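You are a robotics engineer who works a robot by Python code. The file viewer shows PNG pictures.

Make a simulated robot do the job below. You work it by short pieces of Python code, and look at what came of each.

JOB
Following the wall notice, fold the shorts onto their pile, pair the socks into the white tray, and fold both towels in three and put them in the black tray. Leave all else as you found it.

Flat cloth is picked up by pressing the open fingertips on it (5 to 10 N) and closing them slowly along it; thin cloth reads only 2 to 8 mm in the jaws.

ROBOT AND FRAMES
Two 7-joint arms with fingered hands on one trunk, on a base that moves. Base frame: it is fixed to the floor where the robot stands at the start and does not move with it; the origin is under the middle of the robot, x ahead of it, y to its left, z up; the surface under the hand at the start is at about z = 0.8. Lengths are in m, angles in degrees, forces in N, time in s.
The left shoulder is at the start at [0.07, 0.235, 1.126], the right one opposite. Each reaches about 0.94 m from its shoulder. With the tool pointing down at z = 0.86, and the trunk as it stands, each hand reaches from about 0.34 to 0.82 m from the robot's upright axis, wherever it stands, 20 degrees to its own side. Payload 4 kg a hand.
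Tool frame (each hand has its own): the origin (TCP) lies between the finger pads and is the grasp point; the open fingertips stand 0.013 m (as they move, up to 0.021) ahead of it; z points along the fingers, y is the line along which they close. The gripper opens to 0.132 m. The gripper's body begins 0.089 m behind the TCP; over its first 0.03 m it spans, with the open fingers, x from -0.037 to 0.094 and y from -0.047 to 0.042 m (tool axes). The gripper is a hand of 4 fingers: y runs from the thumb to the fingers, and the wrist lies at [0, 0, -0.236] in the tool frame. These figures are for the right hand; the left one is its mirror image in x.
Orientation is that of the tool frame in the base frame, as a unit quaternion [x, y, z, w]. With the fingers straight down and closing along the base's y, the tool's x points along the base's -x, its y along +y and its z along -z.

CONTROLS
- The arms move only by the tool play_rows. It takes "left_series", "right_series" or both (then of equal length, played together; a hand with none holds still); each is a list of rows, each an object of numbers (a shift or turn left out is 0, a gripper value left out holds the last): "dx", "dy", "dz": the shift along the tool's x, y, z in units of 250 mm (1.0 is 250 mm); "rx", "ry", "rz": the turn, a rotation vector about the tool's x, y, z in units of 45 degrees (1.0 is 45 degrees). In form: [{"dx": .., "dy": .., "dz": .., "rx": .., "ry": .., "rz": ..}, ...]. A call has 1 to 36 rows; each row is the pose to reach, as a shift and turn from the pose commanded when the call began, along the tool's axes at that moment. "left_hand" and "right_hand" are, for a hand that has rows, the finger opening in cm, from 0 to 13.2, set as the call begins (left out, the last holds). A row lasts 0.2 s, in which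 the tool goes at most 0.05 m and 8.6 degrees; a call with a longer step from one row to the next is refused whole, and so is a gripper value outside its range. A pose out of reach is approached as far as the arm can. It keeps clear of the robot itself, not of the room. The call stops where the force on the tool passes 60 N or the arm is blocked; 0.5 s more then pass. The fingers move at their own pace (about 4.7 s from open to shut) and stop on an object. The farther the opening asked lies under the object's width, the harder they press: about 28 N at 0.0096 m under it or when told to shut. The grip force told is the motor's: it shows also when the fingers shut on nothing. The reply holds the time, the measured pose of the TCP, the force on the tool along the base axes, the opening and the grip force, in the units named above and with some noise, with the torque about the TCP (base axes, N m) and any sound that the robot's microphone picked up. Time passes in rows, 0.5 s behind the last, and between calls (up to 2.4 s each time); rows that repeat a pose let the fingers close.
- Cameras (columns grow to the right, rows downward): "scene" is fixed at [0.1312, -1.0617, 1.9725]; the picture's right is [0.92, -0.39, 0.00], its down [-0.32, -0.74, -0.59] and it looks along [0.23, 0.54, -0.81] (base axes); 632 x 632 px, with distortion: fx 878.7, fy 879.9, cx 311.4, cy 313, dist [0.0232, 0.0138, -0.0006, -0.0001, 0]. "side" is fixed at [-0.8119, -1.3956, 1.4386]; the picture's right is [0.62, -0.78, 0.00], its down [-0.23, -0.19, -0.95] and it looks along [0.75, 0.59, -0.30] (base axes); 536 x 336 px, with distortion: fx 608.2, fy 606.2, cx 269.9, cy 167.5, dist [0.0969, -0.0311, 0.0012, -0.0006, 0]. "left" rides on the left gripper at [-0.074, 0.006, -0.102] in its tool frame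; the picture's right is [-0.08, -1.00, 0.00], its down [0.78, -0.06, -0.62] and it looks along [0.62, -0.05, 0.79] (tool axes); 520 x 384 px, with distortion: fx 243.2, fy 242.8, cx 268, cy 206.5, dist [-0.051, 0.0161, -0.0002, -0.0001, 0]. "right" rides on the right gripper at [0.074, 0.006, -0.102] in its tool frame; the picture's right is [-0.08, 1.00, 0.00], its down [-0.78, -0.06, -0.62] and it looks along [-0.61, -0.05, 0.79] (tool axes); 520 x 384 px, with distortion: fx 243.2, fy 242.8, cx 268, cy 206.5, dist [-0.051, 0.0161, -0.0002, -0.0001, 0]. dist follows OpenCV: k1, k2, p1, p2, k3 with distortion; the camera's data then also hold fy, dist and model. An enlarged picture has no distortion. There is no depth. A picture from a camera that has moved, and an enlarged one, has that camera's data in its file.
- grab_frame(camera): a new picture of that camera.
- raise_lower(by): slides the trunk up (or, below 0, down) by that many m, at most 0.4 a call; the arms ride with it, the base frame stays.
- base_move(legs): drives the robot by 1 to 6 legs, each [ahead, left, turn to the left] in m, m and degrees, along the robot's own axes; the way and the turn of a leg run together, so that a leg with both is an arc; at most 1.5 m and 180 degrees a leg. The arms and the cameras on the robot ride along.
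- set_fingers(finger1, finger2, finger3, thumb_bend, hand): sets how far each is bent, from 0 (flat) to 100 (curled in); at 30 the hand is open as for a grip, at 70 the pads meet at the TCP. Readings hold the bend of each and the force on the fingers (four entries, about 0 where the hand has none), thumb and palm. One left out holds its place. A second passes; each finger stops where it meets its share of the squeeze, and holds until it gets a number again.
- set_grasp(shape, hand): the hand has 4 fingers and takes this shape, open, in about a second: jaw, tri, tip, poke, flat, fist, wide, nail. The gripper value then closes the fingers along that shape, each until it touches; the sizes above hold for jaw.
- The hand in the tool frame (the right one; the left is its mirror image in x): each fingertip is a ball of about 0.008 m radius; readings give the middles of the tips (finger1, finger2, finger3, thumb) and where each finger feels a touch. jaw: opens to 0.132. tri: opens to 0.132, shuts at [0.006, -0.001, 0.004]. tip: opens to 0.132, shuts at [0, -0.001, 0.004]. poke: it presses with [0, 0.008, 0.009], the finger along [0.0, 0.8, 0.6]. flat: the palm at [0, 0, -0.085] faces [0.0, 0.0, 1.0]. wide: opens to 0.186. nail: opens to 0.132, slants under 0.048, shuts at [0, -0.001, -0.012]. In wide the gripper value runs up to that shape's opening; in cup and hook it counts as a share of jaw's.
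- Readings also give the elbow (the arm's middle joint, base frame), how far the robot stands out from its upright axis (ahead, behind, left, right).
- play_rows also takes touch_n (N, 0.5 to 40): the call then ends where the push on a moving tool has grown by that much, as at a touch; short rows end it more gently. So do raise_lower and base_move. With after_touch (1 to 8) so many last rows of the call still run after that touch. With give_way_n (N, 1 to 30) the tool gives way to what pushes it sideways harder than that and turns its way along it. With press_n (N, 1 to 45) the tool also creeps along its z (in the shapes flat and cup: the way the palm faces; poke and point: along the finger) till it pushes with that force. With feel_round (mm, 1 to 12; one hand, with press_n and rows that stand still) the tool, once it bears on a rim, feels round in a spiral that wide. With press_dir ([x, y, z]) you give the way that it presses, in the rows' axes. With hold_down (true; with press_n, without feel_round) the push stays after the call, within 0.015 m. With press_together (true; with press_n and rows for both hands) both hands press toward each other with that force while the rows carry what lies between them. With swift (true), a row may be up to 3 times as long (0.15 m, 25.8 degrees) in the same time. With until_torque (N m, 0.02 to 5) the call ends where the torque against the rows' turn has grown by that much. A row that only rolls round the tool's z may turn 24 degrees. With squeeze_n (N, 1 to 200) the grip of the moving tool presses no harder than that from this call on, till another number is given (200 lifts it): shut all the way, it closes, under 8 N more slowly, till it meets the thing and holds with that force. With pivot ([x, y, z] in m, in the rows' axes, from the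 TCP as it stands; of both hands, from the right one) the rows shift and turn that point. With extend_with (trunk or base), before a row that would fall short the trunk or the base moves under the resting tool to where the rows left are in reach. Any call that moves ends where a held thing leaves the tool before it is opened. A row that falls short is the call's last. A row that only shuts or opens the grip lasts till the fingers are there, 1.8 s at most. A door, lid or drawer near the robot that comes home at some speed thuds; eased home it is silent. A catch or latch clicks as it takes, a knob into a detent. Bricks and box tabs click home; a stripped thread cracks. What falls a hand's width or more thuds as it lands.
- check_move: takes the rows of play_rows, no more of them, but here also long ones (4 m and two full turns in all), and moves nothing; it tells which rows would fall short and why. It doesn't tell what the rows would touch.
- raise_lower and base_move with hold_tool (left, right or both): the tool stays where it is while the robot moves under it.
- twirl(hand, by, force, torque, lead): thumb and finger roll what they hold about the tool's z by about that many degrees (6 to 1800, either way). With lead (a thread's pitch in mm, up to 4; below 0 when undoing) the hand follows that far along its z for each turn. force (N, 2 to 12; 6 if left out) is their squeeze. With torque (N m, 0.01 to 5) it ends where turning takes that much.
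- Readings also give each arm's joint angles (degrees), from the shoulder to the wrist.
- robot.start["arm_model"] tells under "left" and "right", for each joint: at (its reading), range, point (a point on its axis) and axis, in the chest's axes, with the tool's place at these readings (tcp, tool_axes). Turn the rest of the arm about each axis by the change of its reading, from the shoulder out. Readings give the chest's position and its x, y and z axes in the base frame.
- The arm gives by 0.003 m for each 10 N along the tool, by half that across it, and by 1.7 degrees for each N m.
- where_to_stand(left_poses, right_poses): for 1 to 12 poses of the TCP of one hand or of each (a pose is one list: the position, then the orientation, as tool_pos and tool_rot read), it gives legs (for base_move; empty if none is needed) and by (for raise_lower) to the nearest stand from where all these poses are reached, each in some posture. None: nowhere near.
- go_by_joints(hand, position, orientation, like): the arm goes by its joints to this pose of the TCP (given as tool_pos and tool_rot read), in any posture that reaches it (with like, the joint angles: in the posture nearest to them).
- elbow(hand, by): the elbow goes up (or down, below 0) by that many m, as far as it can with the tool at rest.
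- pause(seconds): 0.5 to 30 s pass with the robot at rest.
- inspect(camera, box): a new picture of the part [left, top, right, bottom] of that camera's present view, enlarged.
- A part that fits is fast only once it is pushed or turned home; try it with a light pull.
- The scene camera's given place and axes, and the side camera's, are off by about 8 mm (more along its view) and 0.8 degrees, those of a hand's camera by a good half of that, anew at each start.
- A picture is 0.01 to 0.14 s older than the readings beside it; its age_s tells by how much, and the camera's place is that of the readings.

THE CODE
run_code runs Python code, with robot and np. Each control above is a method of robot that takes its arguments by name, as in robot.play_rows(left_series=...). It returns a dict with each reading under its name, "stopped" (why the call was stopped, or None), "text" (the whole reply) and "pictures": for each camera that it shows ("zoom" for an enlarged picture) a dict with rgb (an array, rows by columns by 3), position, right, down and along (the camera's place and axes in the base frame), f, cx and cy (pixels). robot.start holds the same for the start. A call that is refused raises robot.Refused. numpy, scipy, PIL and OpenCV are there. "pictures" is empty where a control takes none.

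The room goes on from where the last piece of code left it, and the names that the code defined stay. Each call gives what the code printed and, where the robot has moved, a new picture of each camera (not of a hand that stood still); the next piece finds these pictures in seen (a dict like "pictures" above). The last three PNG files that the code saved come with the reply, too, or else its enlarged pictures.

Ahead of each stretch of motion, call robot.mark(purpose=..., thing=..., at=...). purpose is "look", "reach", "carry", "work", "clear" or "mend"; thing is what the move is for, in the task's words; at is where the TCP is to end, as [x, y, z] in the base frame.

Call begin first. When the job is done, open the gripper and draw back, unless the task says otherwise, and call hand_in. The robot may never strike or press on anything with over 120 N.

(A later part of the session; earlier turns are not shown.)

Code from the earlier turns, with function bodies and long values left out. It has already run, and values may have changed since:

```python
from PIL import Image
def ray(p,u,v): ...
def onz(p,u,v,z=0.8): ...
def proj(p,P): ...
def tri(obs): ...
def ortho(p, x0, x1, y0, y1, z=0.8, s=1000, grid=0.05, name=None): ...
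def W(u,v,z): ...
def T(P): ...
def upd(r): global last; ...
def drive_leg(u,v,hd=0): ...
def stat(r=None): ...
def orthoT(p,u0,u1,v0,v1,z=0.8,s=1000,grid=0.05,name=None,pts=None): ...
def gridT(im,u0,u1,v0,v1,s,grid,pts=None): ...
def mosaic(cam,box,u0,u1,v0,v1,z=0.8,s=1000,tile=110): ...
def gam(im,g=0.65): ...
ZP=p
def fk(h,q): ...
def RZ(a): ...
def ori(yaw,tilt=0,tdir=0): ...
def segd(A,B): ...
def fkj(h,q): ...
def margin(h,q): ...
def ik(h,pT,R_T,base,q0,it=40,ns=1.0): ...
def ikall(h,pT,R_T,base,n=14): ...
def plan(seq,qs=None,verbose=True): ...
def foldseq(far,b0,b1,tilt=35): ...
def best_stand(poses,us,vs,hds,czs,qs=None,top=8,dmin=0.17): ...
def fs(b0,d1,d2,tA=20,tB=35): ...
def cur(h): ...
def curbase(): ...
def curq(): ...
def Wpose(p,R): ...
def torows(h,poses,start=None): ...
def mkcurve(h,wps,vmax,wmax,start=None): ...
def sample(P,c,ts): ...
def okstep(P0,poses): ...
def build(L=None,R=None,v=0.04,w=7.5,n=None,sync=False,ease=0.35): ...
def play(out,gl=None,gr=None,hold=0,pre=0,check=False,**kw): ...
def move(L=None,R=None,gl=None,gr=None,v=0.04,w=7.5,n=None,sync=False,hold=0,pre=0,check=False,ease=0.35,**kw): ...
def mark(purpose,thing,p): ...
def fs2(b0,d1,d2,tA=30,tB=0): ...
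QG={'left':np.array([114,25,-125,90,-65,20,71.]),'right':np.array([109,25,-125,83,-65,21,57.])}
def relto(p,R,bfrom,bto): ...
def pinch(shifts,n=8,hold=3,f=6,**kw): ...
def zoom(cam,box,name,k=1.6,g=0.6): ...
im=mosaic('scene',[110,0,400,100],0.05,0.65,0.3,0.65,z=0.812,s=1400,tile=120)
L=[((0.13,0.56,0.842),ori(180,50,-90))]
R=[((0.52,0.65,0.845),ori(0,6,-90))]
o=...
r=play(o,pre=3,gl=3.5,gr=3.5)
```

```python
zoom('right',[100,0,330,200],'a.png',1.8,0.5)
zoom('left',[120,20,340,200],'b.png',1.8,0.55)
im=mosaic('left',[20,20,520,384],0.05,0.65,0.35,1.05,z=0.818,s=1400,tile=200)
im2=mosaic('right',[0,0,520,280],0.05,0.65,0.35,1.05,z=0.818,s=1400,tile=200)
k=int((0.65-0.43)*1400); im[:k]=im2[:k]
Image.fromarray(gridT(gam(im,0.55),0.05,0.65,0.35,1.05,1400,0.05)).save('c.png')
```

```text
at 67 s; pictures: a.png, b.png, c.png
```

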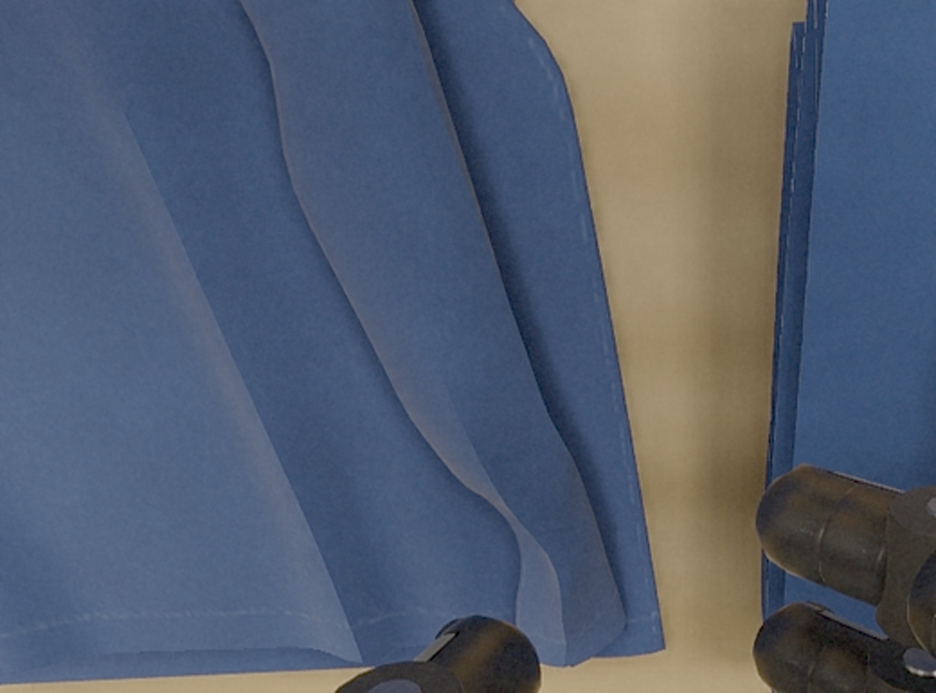

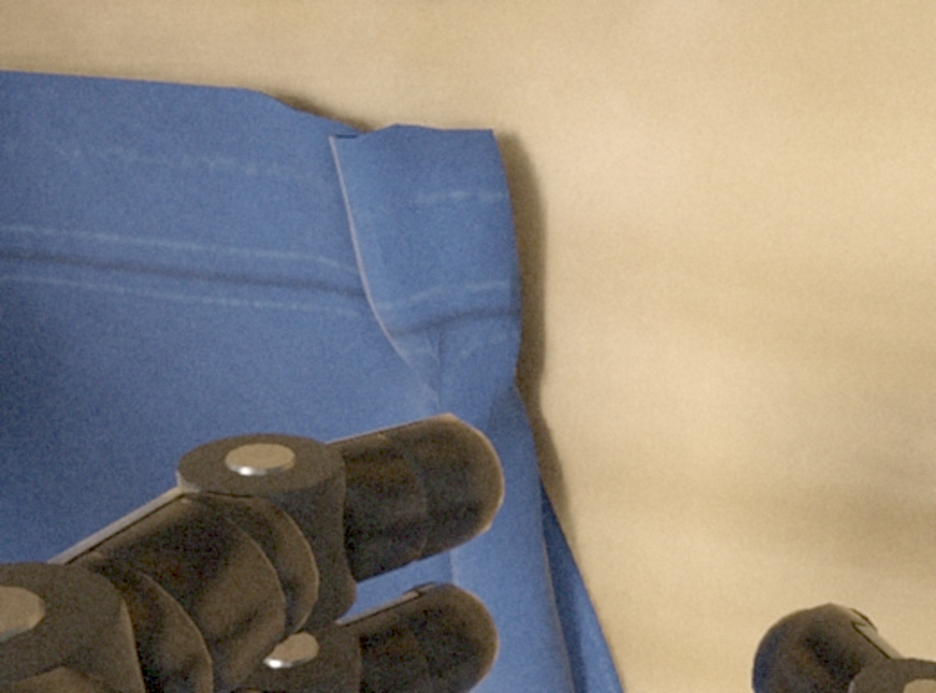

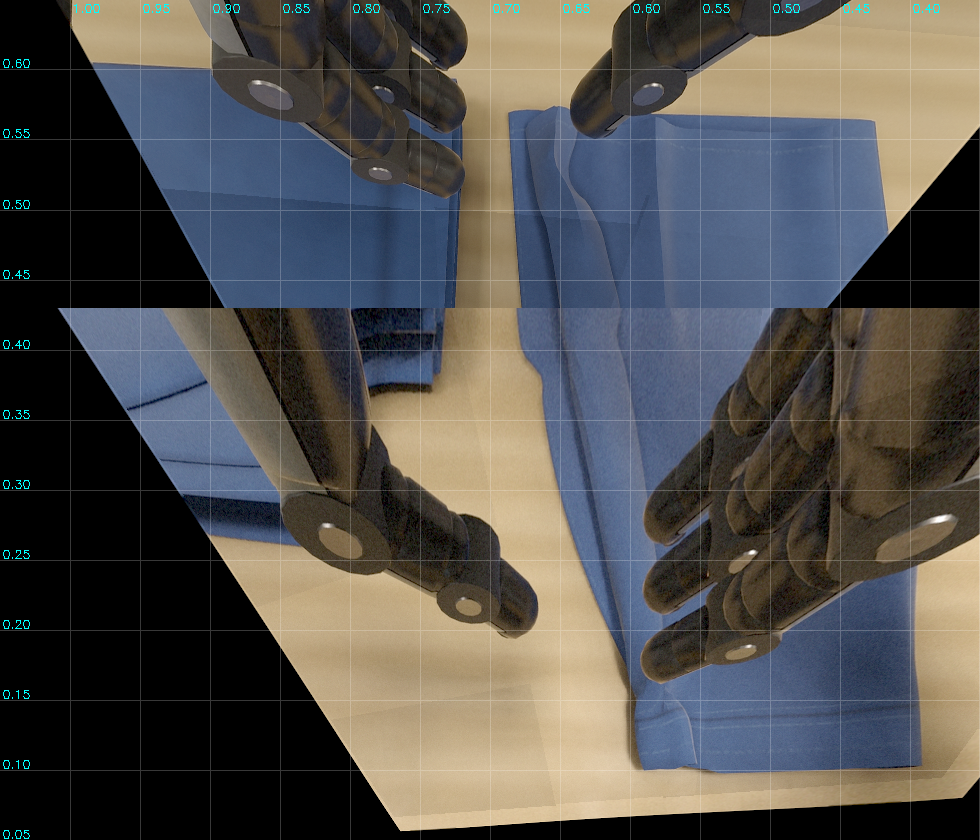

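```python
zs=zoom('scene',[115,0,215,100],'a.png',1.5,0.55)
zd=zoom('side',[42,140,92,171],'b.png',1.8,0.5)
zl=zoom('left',[30,20,270,197],'c.png',1.8,0.55)
```

```text
at 67 s; pictures: a.png, b.png, c.png
```

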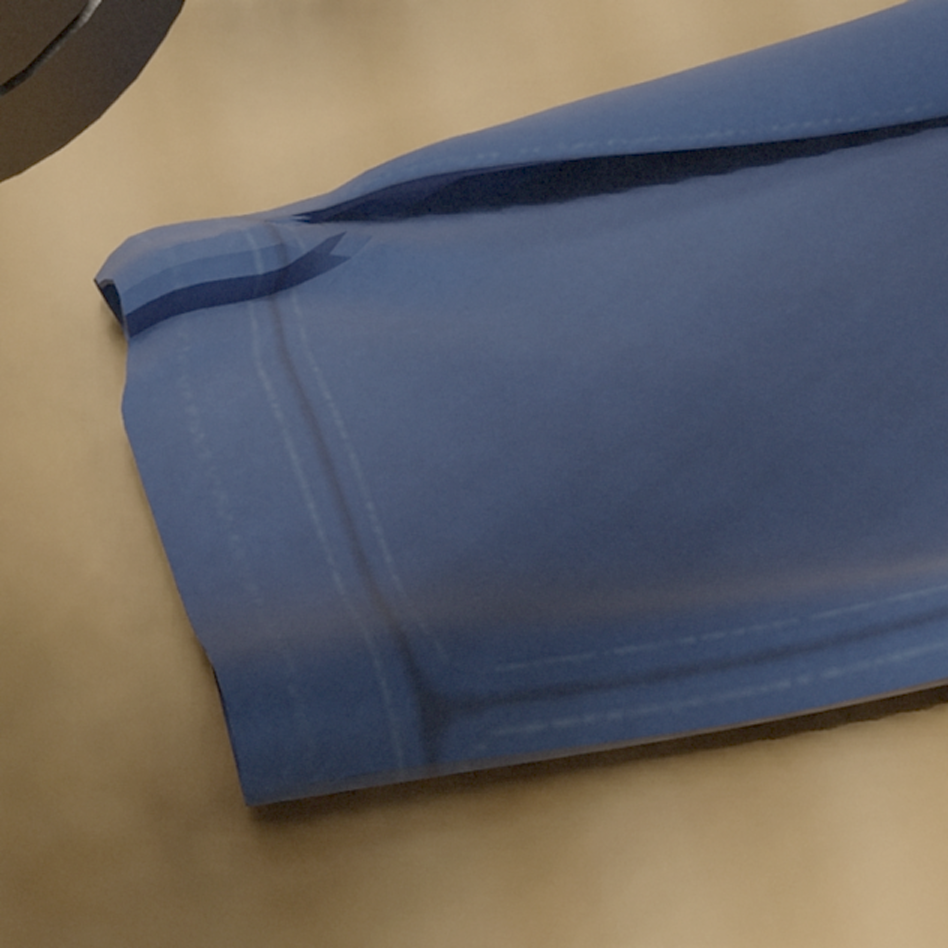

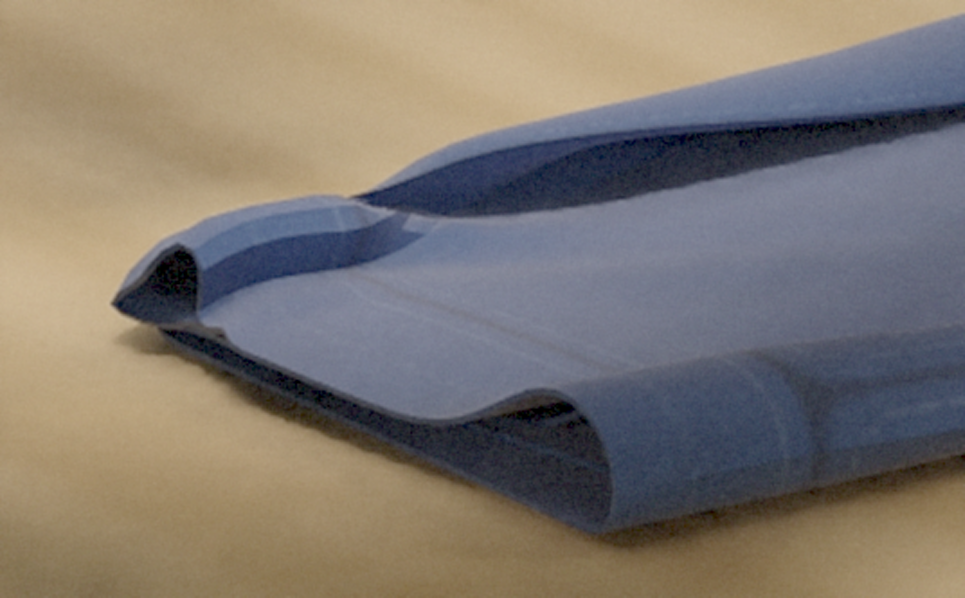

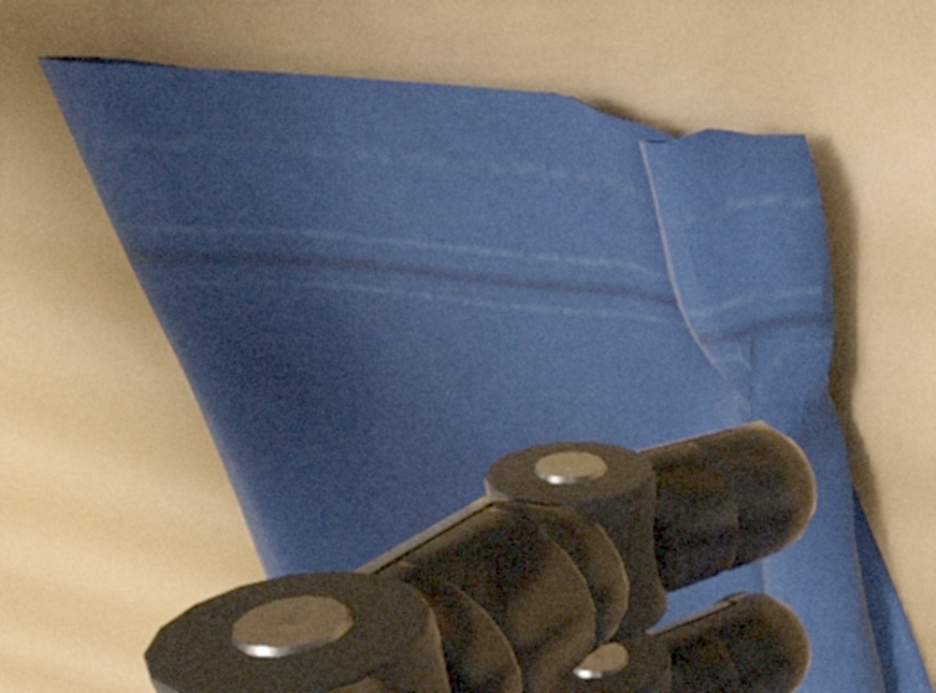

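```python
Qc=curq()
pick=[(((0.345,0.555,0.825),ori(102)),((0.345,0.36,0.92),ori(90))),(((0.345,0.675,0.825),ori(102)),((0.345,0.435,0.9),ori(90))),(((0.345,0.615,0.82),ori(90)),((0.345,0.435,0.82),ori(90))),(((0.345,0.615,1.09),ori(90)),((0.345,0.435,1.09),ori(90)))]
print('pick'); _=best_stand(pick,(-0.14,-0.18),(0.44,0.5),(33,20,10,0),(1.126,1.2),qs=Qc,dmin=0.1,top=10)
lay=[(((0.365,0.72,1.10),ori(180)),((0.545,0.72,1.10),ori(180))),(((0.365,0.94,0.885),ori(180)),((0.545,0.94,0.885),ori(180))),(((0.365,1.0,0.885),ori(180)),((0.545,1.0,0.885),ori(180)))]
print('lay'); _=best_stand(lay,(-0.06,-0.10,-0.14),(0.5,0.56,0.61),(40,50,60,70),(1.126,1.2),qs={'left':QG['left'],'right':QG['right']-[0,0,0,0,0,0,150]},dmin=0.1,top=12)
```

```text
pick
(19.6, 0.16, (-0.14, 0.44, 10.0, 1.2))
(18.9, 0.15, (-0.18, 0.44, 10.0, 1.2))
(18.8, 0.17, (-0.14, 0.5, 0.0, 1.2))
(18.2, 0.15, (-0.18, 0.5, 0.0, 1.2))
(17.5, 0.15, (-0.14, 0.44, 10.0, 1.126))
(17.1, 0.16, (-0.14, 0.5, 10.0, 1.2))
(16.5, 0.15, (-0.18, 0.5, 10.0, 1.2))
(16.4, 0.15, (-0.14, 0.5, 0.0, 1.126))
(15.9, 0.13, (-0.18, 0.5, 0.0, 1.126))
(15.7, 0.16, (-0.14, 0.44, 20.0, 1.2))
lay
(np.float64(-3.4), 0.11, (-0.06, 0.61, 40.0, 1.2))
(np.float64(-9.1), 0.1, (-0.06, 0.56, 50.0, 1.2))
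(np.float64(-10.0), 0.1, (-0.06, 0.61, 40.0, 1.126))
(np.float64(-28.3), 0.13, (-0.06, 0.61, 50.0, 1.126))
(np.float64(-31.1), 0.1, (-0.1, 0.61, 40.0, 1.2))
(np.float64(-31.3), 0.14, (-0.06, 0.61, 50.0, 1.2))
(np.float64(-36.4), 0.1, (-0.1, 0.61, 40.0, 1.126))
(np.float64(-36.8), 0.13, (-0.06, 0.5, 60.0, 1.126))
(np.float64(-38.6), 0.1, (-0.1, 0.56, 50.0, 1.126))
(np.float64(-40.2), 0.14, (-0.06, 0.5, 60.0, 1.2))
(np.float64(-45.6), 0.11, (-0.06, 0.56, 40.0, 1.2))
(np.float64(-48.1), 0.1, (-0.1, 0.61, 50.0, 1.126))
at 67 s; pictures: none, as the robot has not moved
```

```python
zr=zoom('right',[290,100,520,270],'a.png',1.8,0.5)
zl=zoom('left',[290,214,520,384],'b.png',1.8,0.55)
for z in(0.845,0.855,0.865):
    print(z,[np.round(T(onz(ZP,u/2,v/2,z))[:2],3).tolist() for u,v in((680,192),(45,298),(1035,305),(590,378))])
print([np.round(T(onz(ZP,u/2,v/2,0.803))[:2],3).tolist() for u,v in((42,422),(182,498),(585,484),(1032,405))], T(onz(ZP,1015/2,221/2,0.8)))
print(T(onz(seen['right'],478,267,0.8)))
```

```text
0.845 [[0.56, 1.0], [0.282, 1.001], [0.546, 0.717], [0.363, 0.732]]
0.855 [[0.536, 0.958], [0.263, 0.959], [0.522, 0.68], [0.342, 0.695]]
0.865 [[0.511, 0.915], [0.243, 0.917], [0.498, 0.643], [0.321, 0.657]]
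[[0.264, 0.976], [0.246, 0.829], [0.362, 0.742], [0.549, 0.728]] [0.7403256  1.03085478 0.8       ]
[0.77129405 1.02190897 0.8       ]
at 67 s; pictures: a.png, b.png
```

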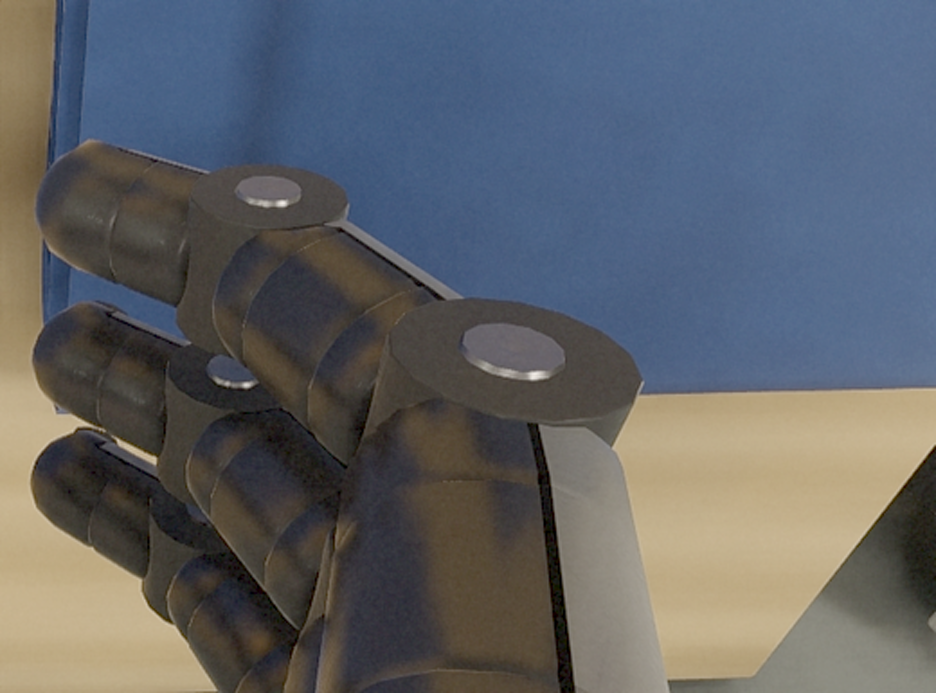

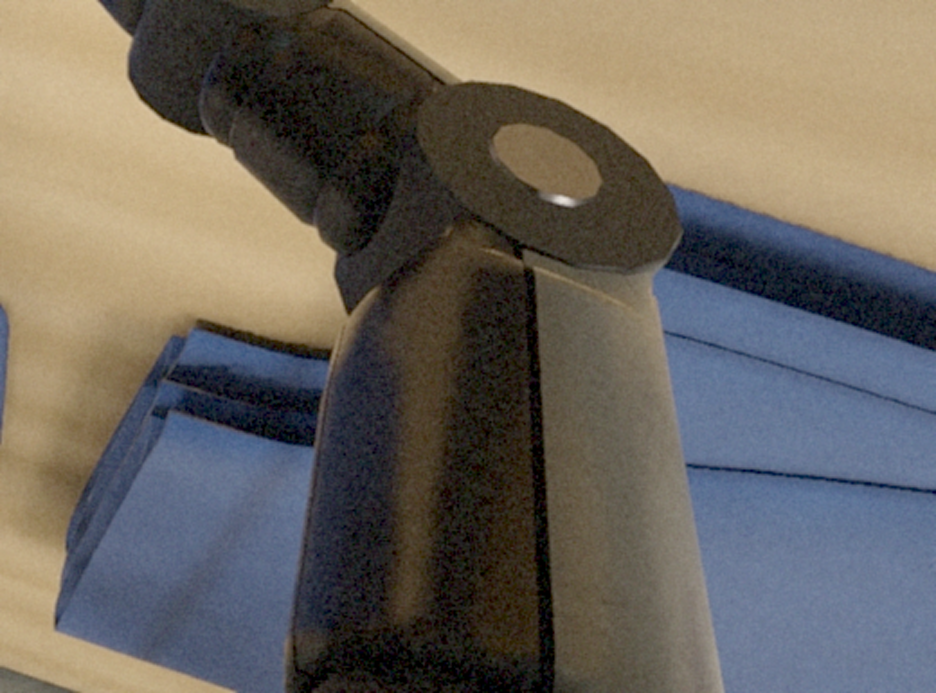

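```python
def legclear(b): return np.hypot(max(0.015-b[0],0),max(0.965-b[1],0))
lay=[(((0.332,0.72,1.09),ori(180)),((0.537,0.72,1.09),ori(180))),(((0.332,0.935,0.88),ori(180)),((0.537,0.935,0.88),ori(180)))]
res=best_stand(lay,(-0.04,-0.08,-0.12),(0.55,0.58,0.61),(35,42,50),(1.126,1.18,1.24),qs={'left':QG['left'],'right':QG['right']-[0,0,0,0,0,0,150]},dmin=0.1,top=0)
for r_ in res[:16]: print(r_,round(legclear(r_[2]),3))
plan([(res[0][2],)+x for x in lay],qs={'left':QG['left'],'right':QG['right']-[0,0,0,0,0,0,150]})
```

```text
(12.9, 0.17, (-0.04, 0.61, 35.0, 1.24)) 0.359
(12.8, 0.15, (-0.04, 0.58, 35.0, 1.24)) 0.389
(12.0, 0.15, (-0.04, 0.58, 35.0, 1.18)) 0.389
(11.8, 0.16, (-0.04, 0.55, 42.0, 1.24)) 0.419
(10.9, 0.14, (-0.08, 0.61, 35.0, 1.24)) 0.367
(10.7, 0.16, (-0.04, 0.61, 35.0, 1.18)) 0.359
(10.4, 0.17, (-0.04, 0.58, 42.0, 1.24)) 0.389
(9.5, 0.16, (-0.04, 0.55, 42.0, 1.18)) 0.419
(9.1, 0.14, (-0.08, 0.61, 35.0, 1.18)) 0.367
(8.7, 0.14, (-0.04, 0.58, 35.0, 1.126)) 0.389
(8.5, 0.18, (-0.04, 0.61, 42.0, 1.24)) 0.359
(8.2, 0.14, (-0.04, 0.61, 35.0, 1.126)) 0.359
(8.0, 0.16, (-0.04, 0.58, 42.0, 1.18)) 0.389
(6.8, 0.15, (-0.04, 0.55, 42.0, 1.126)) 0.419
(6.7, 0.15, (-0.08, 0.58, 42.0, 1.24)) 0.397
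(6.6, 0.18, (-0.04, 0.55, 50.0, 1.24)) 0.419
(-0.04, 0.61, 35.0, 1.24)  l m=16 q=[136, -7, -105, 101, -58, 40, 79] el=[0.12, 0.92, 1.48] r m=13 q=[136, 33, -132, 99, -71, 35, -87] el=[0.43, 0.45, 1.45] d=0.17
(-0.04, 0.61, 35.0, 1.24)  l m=24 q=[108, 12, -123, 101, -58, 12, 52] el=[0.12, 1.07, 1.33] r m=19 q=[98, -1, -128, 51, -64, 30, -89] el=[0.41, 0.68, 1.27] d=0.17
at 67 s; pictures: none, as the robot has not moved
```

```python
mark('reach','shorts',(0.345,0.555,0.86))
r=upd(robot.base_move(legs=[drive_leg(-0.16,0.46,10)])); stat(r)
L=[((0.30,0.55,0.91),ori(120)),((0.345,0.552,0.862),ori(102))]; R=[((0.44,0.37,0.95),ori(30)),((0.345,0.35,0.92),ori(90))]
print(move(L,R,check=True)[:200])
r=move(L,R,gl=13.2,gr=6.0); stat(r)
```

```text
t 68.7 stopped: None
left T [0.1942 0.5375 0.9296] F [0.4, -0.1, -0.2] gap 0.0352 grip 0.1 J [117.1, 28.3, -98.9, 126.8, -63.7, 26.7, 71.7] ff [0.0, 0.0, 0.1, 0.0, 0.0, 0.1]
right T [0.521  0.4382 0.9491] F [-0.2, -0.1, 0.0] gap 0.0344 grip 0.2 J [119.0, 6.1, -130.1, 58.3, -74.5, 43.0, 81.4] ff [0.0, 0.0, 0.0, 0.0, 0.2, 0.0]
robot T [-0.1583  0.4563] hd 9.65 chest z 1.1269
every row is in reach
left fingertips at the last pose, as now bent (base frame): [[0.602, 0.533, 0.857], [0.603, 0.51, 0.857], [0.605, 0.487, 0.857], [0.656, 0.515, 0.859]]
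right fingertips at the la
t 73.6 stopped: None
left T [0.3448 0.5532 0.8627] F [0.1, 0.1, -0.1] gap 0.132 grip 0.1 J [118.2, 7.5, -118.7, 97.1, -62.2, 24.4, 1.0] ff [0.1, 0.0, 0.1, 0.1, 0.0, 0.0]
right T [0.3453 0.3509 0.9205] F [0.0, -0.2, -0.1] gap 0.059 grip 0.0 J [132.5, 34.9, -126.0, 116.6, -66.6, 26.0, -4.2] ff [0.0, 0.1, 0.0, 0.0, 0.0, 0.0]
robot T [-0.1583  0.4564] hd 9.75 chest z 1.1265
at 74 s; pictures: scene, right, left, side
```

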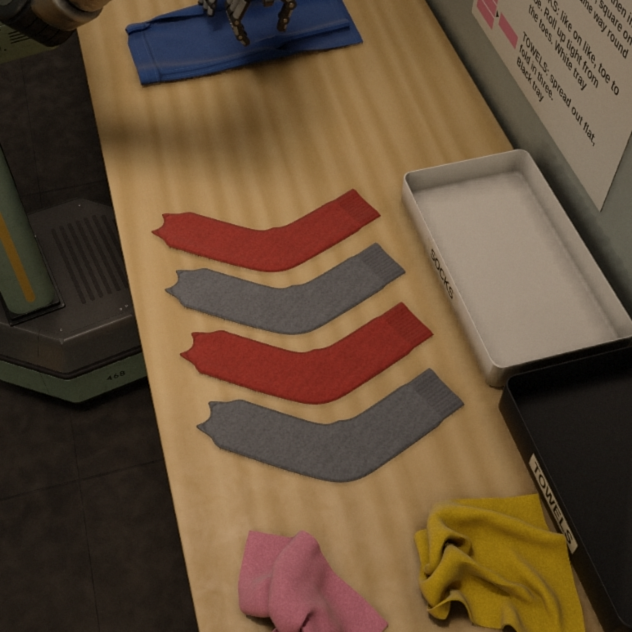

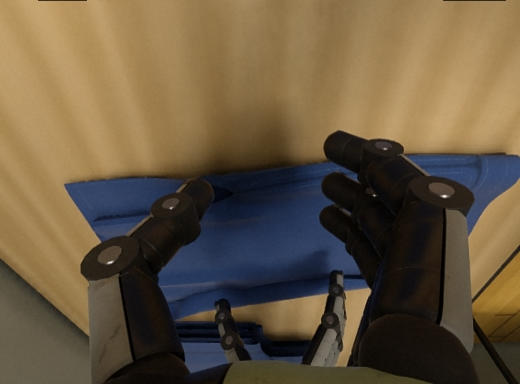

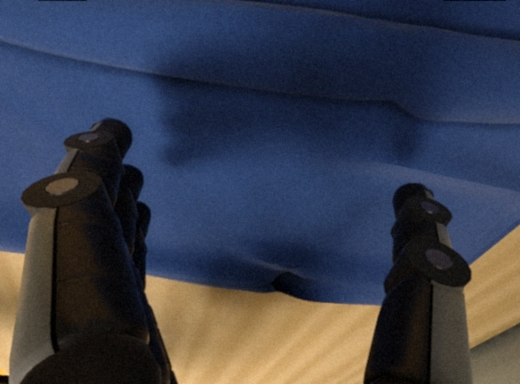

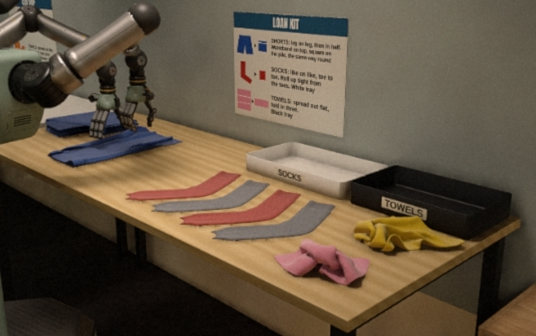

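```python
pl=seen['left']
print([np.round(T(onz(pl,u,v,0.825))[:2],3).tolist() for u,v in((100,60),(165,72),(270,92),(390,100),(420,120))])
L=[((0.345,0.546,0.83),ori(102)),((0.344,0.565,0.8255),ori(102)),((0.336,0.62,0.8255),ori(102)),((0.328,0.672,0.827),ori(102)),((0.328,0.68,0.86),ori(102))]
mark('work','shorts',L[-1][0])
r=move(L,v=0.012); stat(r)
zoom('side',[45,100,190,180],'a.png',2)
```

```text
[[0.247, 0.587], [0.28, 0.59], [0.334, 0.596], [0.399, 0.611], [0.422, 0.607]]
t 78.0 stopped: None
left T [0.328  0.68   0.8591] F [0.0, 0.2, 0.1] gap 0.132 grip 0.0 J [122.1, 24.3, -126.2, 106.6, -61.0, 21.6, -9.1] ff [0.1, 0.0, 0.0, 0.0, 0.0, 0.1]
right T [0.3451 0.3512 0.9206] F [-0.1, -0.2, 0.1] gap 0.059 grip 0.0 J [132.5, 34.9, -126.0, 116.6, -66.6, 26.0, -4.2] ff [0.0, 0.0, 0.0, 0.1, 0.0, 0.0]
robot T [-0.1583  0.4564] hd 9.75 chest z 1.1261
at 78 s; pictures: scene, left, side, a.png
```

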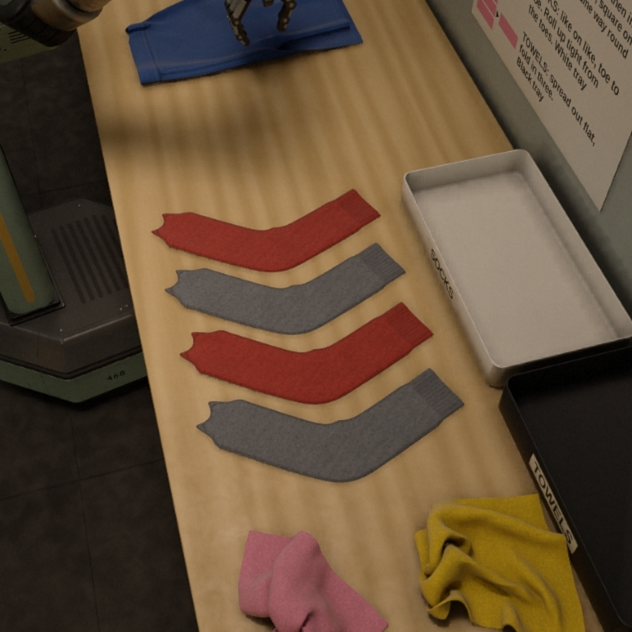

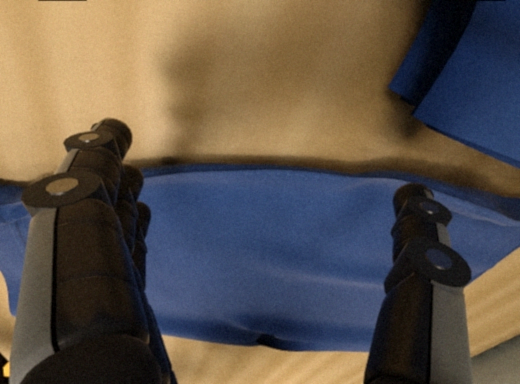

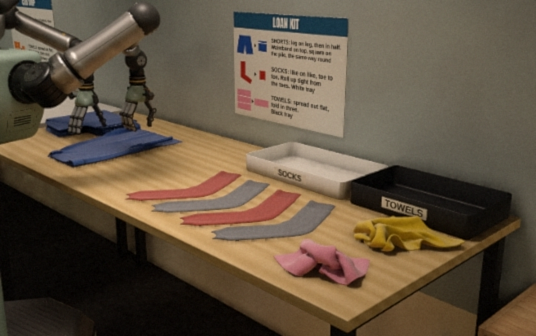

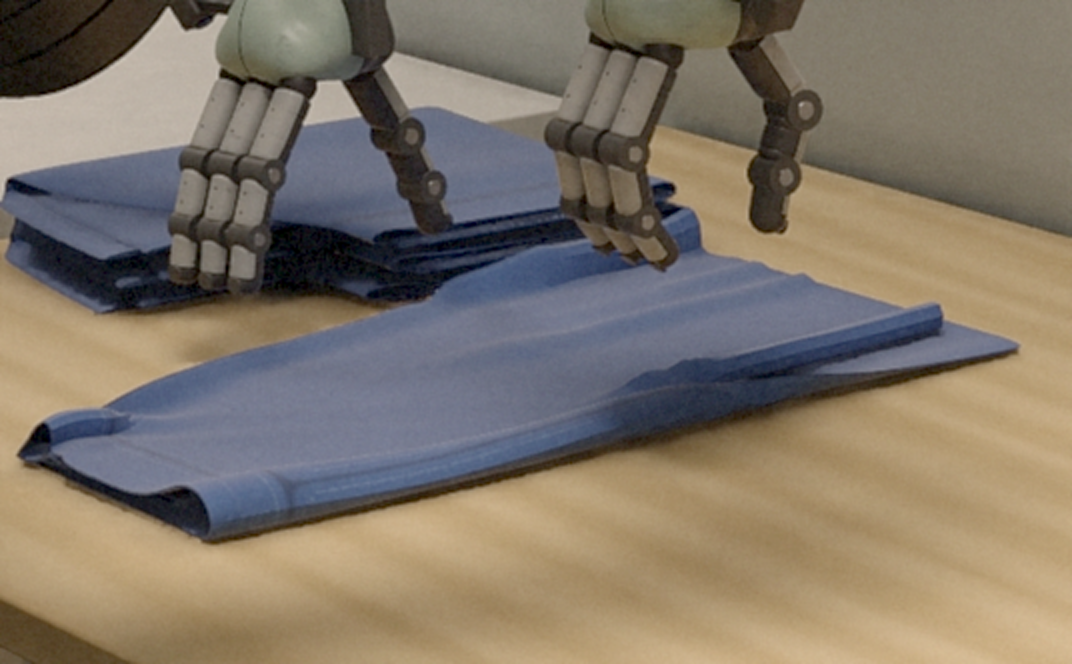

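```python
im=mosaic('left',[0,100,520,384],0.05,0.65,0.33,0.8,z=0.81,s=1400,tile=260)
Image.fromarray(gridT(gam(im,0.6),0.05,0.65,0.33,0.8,1400,0.05)).save('a.png')
im=mosaic('right',[0,100,520,384],0.05,0.65,0.33,0.8,z=0.81,s=1400,tile=260)
Image.fromarray(gridT(gam(im,0.6),0.05,0.65,0.33,0.8,1400,0.05)).save('b.png')
zoom('left',[140,130,520,260],'c.png',2,0.5)
```

```text
at 78 s; pictures: a.png, b.png, c.png
```

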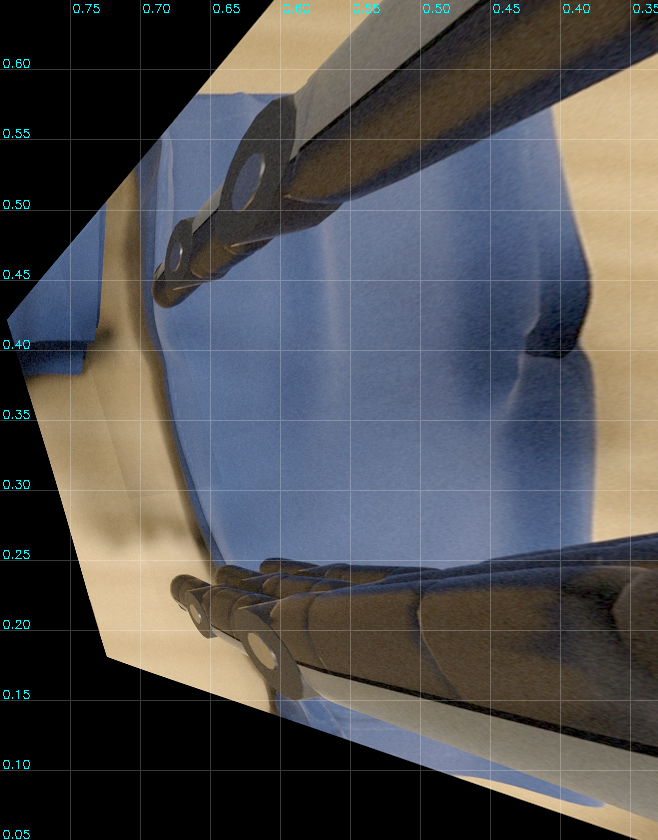

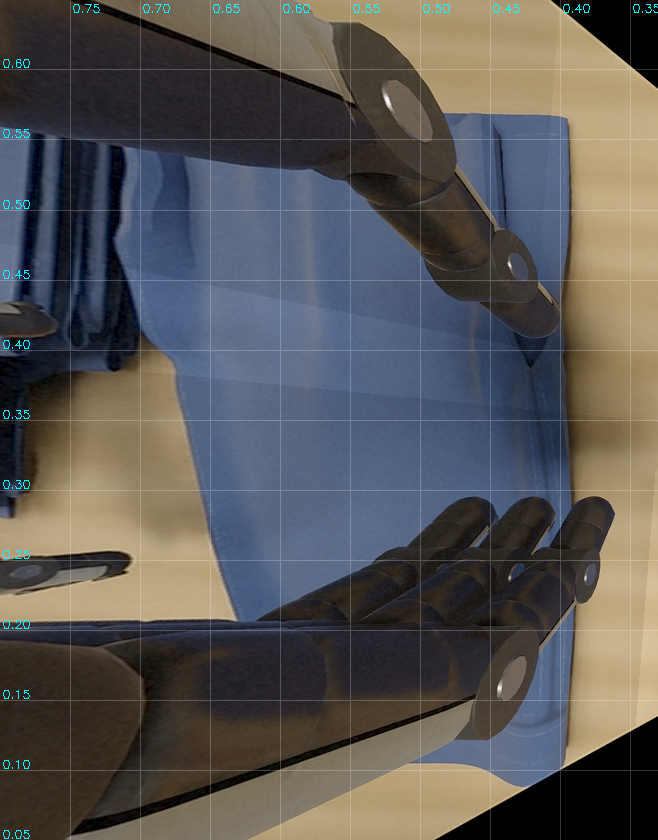

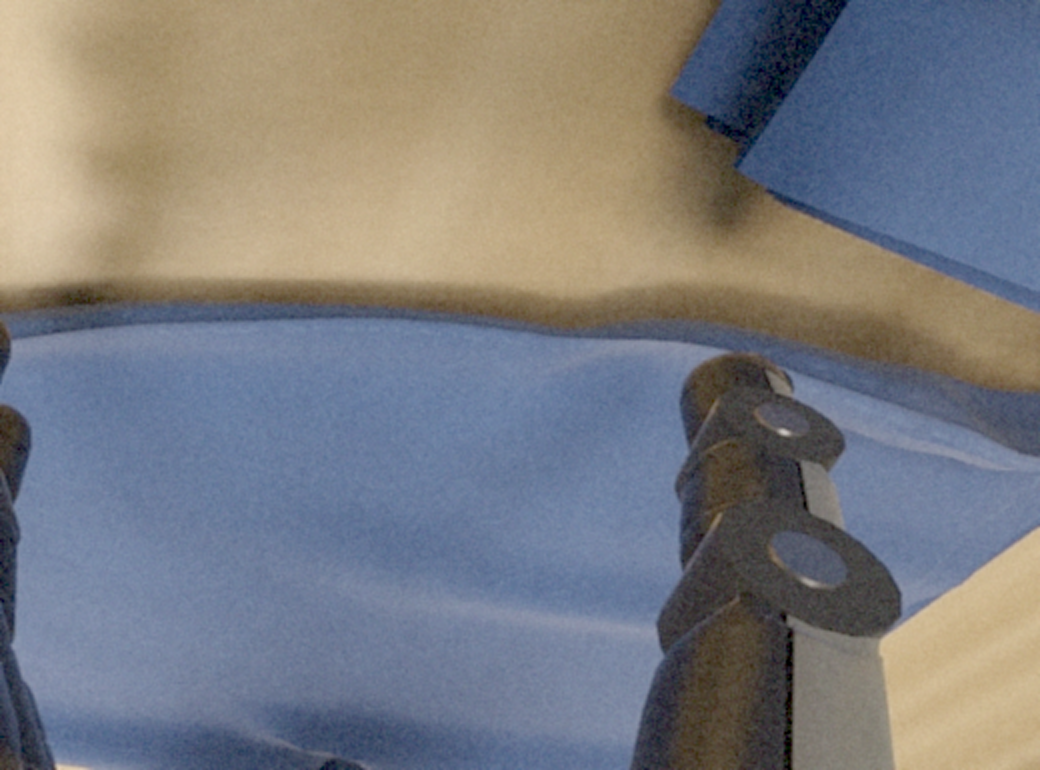

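```python
L=[((0.342,0.618,0.85),ori(90)),((0.342,0.618,0.828),ori(90))]; R=[((0.342,0.43,0.865),ori(90)),((0.342,0.43,0.828),ori(90))]
print(move(L,R,check=True)[:100])
mark('reach','shorts',(0.342,0.618,0.82))
r=move(L,R,gl=6.5,gr=6.5,v=0.02,n=12); 
r=play({'left':[cur('left')]*6,'right':[cur('right')]*6},press_n=8); stat(r)
mark('work','shorts',(0.342,0.618,0.82))
r=pinch({'left':(0,0,0),'right':(0,0,0)},n=12,hold=2,f=8,squeeze_n=15); stat(r); print(r['right_fingertips'],r['left_fingertips'])
zoom('side',[45,100,190,180],'a.png',2)
```

```text
every row is in reach
left fingertips at the last pose, as now bent (base frame): [[0.562, 0.608, 0.
t 82.7 stopped: None
left T [0.3419 0.6176 0.8173] F [0.1, 1.1, 7.5] gap 0.0644 grip 0.1 J [116.0, 14.2, -125.9, 100.7, -57.2, 19.5, -15.5] ff [0.0, 0.0, 0.1, 0.0, 0.1, 0.0]
right T [0.342  0.4304 0.8176] F [0.2, 0.0, 6.7] gap 0.0646 grip 0.0 J [116.8, 22.3, -124.9, 110.3, -59.3, 15.1, 4.1] ff [0.1, 0.0, 0.1, 0.1, 0.0, 0.0]
robot T [-0.1583  0.4564] hd 9.75 chest z 1.1278
t 89.3 stopped: None
left T [0.3423 0.6169 0.8169] F [1.2, -0.3, 8.0] gap 0.009 grip 15.4 J [115.9, 14.1, -125.8, 100.8, -57.2, 19.2, -15.5] ff [0.0, 0.0, 0.0, 0.0, 0.1, 0.1]
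right T [0.3418 0.4312 0.818 ] F [0.1, 0.5, 8.5] gap 0.0062 grip 15.2 J [116.7, 22.3, -124.7, 110.4, -59.4, 14.8, 4.3] ff [0.0, 0.1, 0.1, 0.0, 0.0, 0.0]
robot T [-0.1583  0.4564] hd 9.75 chest z 1.1278
[[0.0225, -0.0002, 0.0052], [0.0001, 0.0058, 0.0046], [-0.0232, 0.0022, 0.0041], [0.0004, -0.0188, 0.0029]] [[-0.0228, -0.0016, 0.0039], [0.0003, 0.0032, 0.0052], [0.0223, 0.0009, 0.0039], [0.0006, -0.0216, 0.0017]]
at 89 s; pictures: scene, right, left, side, a.png
```

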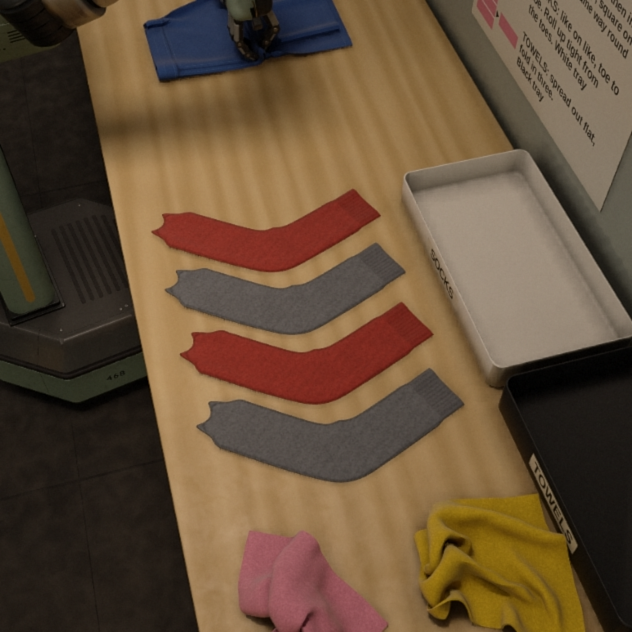

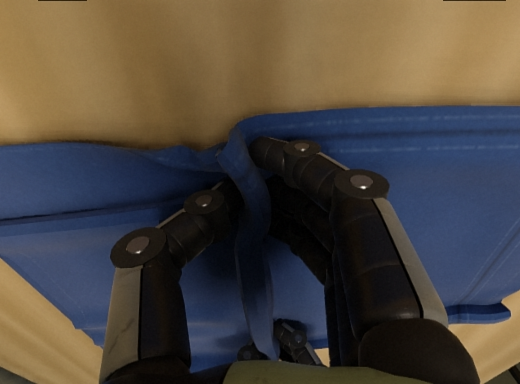

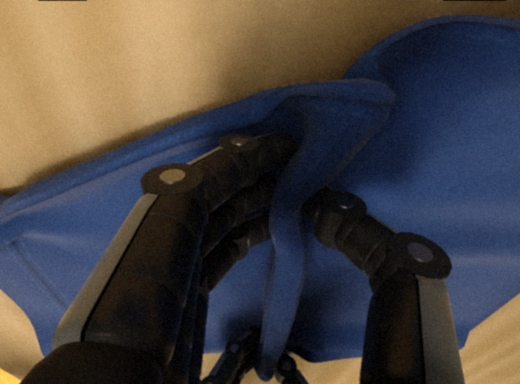

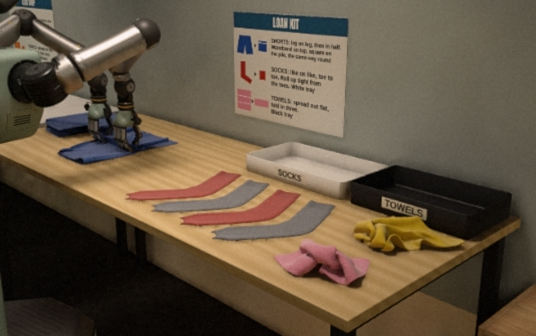

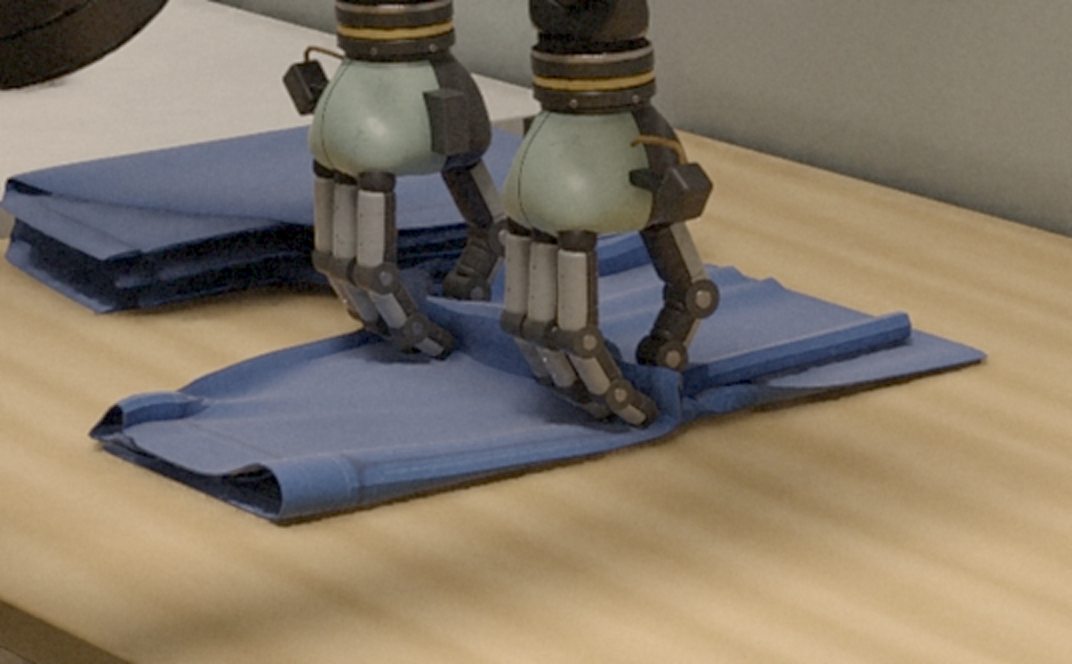

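```python
mark('carry','shorts',(0.342,0.617,1.04))
r=move([((0.342,0.616,0.93),ori(90))],[((0.342,0.432,0.93),ori(90))],v=0.018); stat(r)
zoom('side',[45,80,190,180],'a.png',2)
if r['left_finger_gap']>0.003 and r['right_finger_gap']>0.003 and r['left_finger_gap']<0.02 and r['right_finger_gap']<0.02:
    r=move([((0.342,0.616,1.04),ori(90))],[((0.342,0.432,1.04),ori(90))],v=0.022); stat(r)
    zoom('side',[30,60,200,180],'b.png',2)
```

```text
t 91.1 stopped: None
left T [0.3422 0.6169 0.9266] F [0.1, -1.7, -0.7] gap 0.0086 grip 15.1 J [126.7, 16.0, -120.4, 100.5, -64.9, 31.1, -17.9] ff [0.0, 0.1, 0.1, 0.1, 0.0, 0.0]
right T [0.3418 0.431  0.9273] F [0.1, 1.6, -0.8] gap 0.0056 grip 14.7 J [128.5, 24.2, -119.4, 110.6, -66.3, 28.1, 2.9] ff [0.1, 0.0, 0.0, 0.1, 0.0, 0.0]
robot T [-0.1583  0.4564] hd 9.75 chest z 1.126
t 93.1 stopped: None
left T [0.3434 0.6164 1.0392] F [0.0, -0.7, -1.3] gap 0.0084 grip 15.1 J [137.8, 13.9, -119.3, 93.3, -72.0, 45.4, -25.2] ff [0.1, 0.0, 0.0, 0.1, 0.0, 0.1]
right T [0.3432 0.4318 1.0395] F [0.1, 0.8, -1.2] gap 0.0056 grip 14.4 J [141.7, 21.3, -120.1, 103.9, -70.8, 44.0, -2.9] ff [0.0, 0.0, 0.0, 0.1, 0.1, 0.0]
robot T [-0.1583  0.4564] hd 9.75 chest z 1.1268
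at 93 s; pictures: scene, right, left, side, a.png, b.png
```

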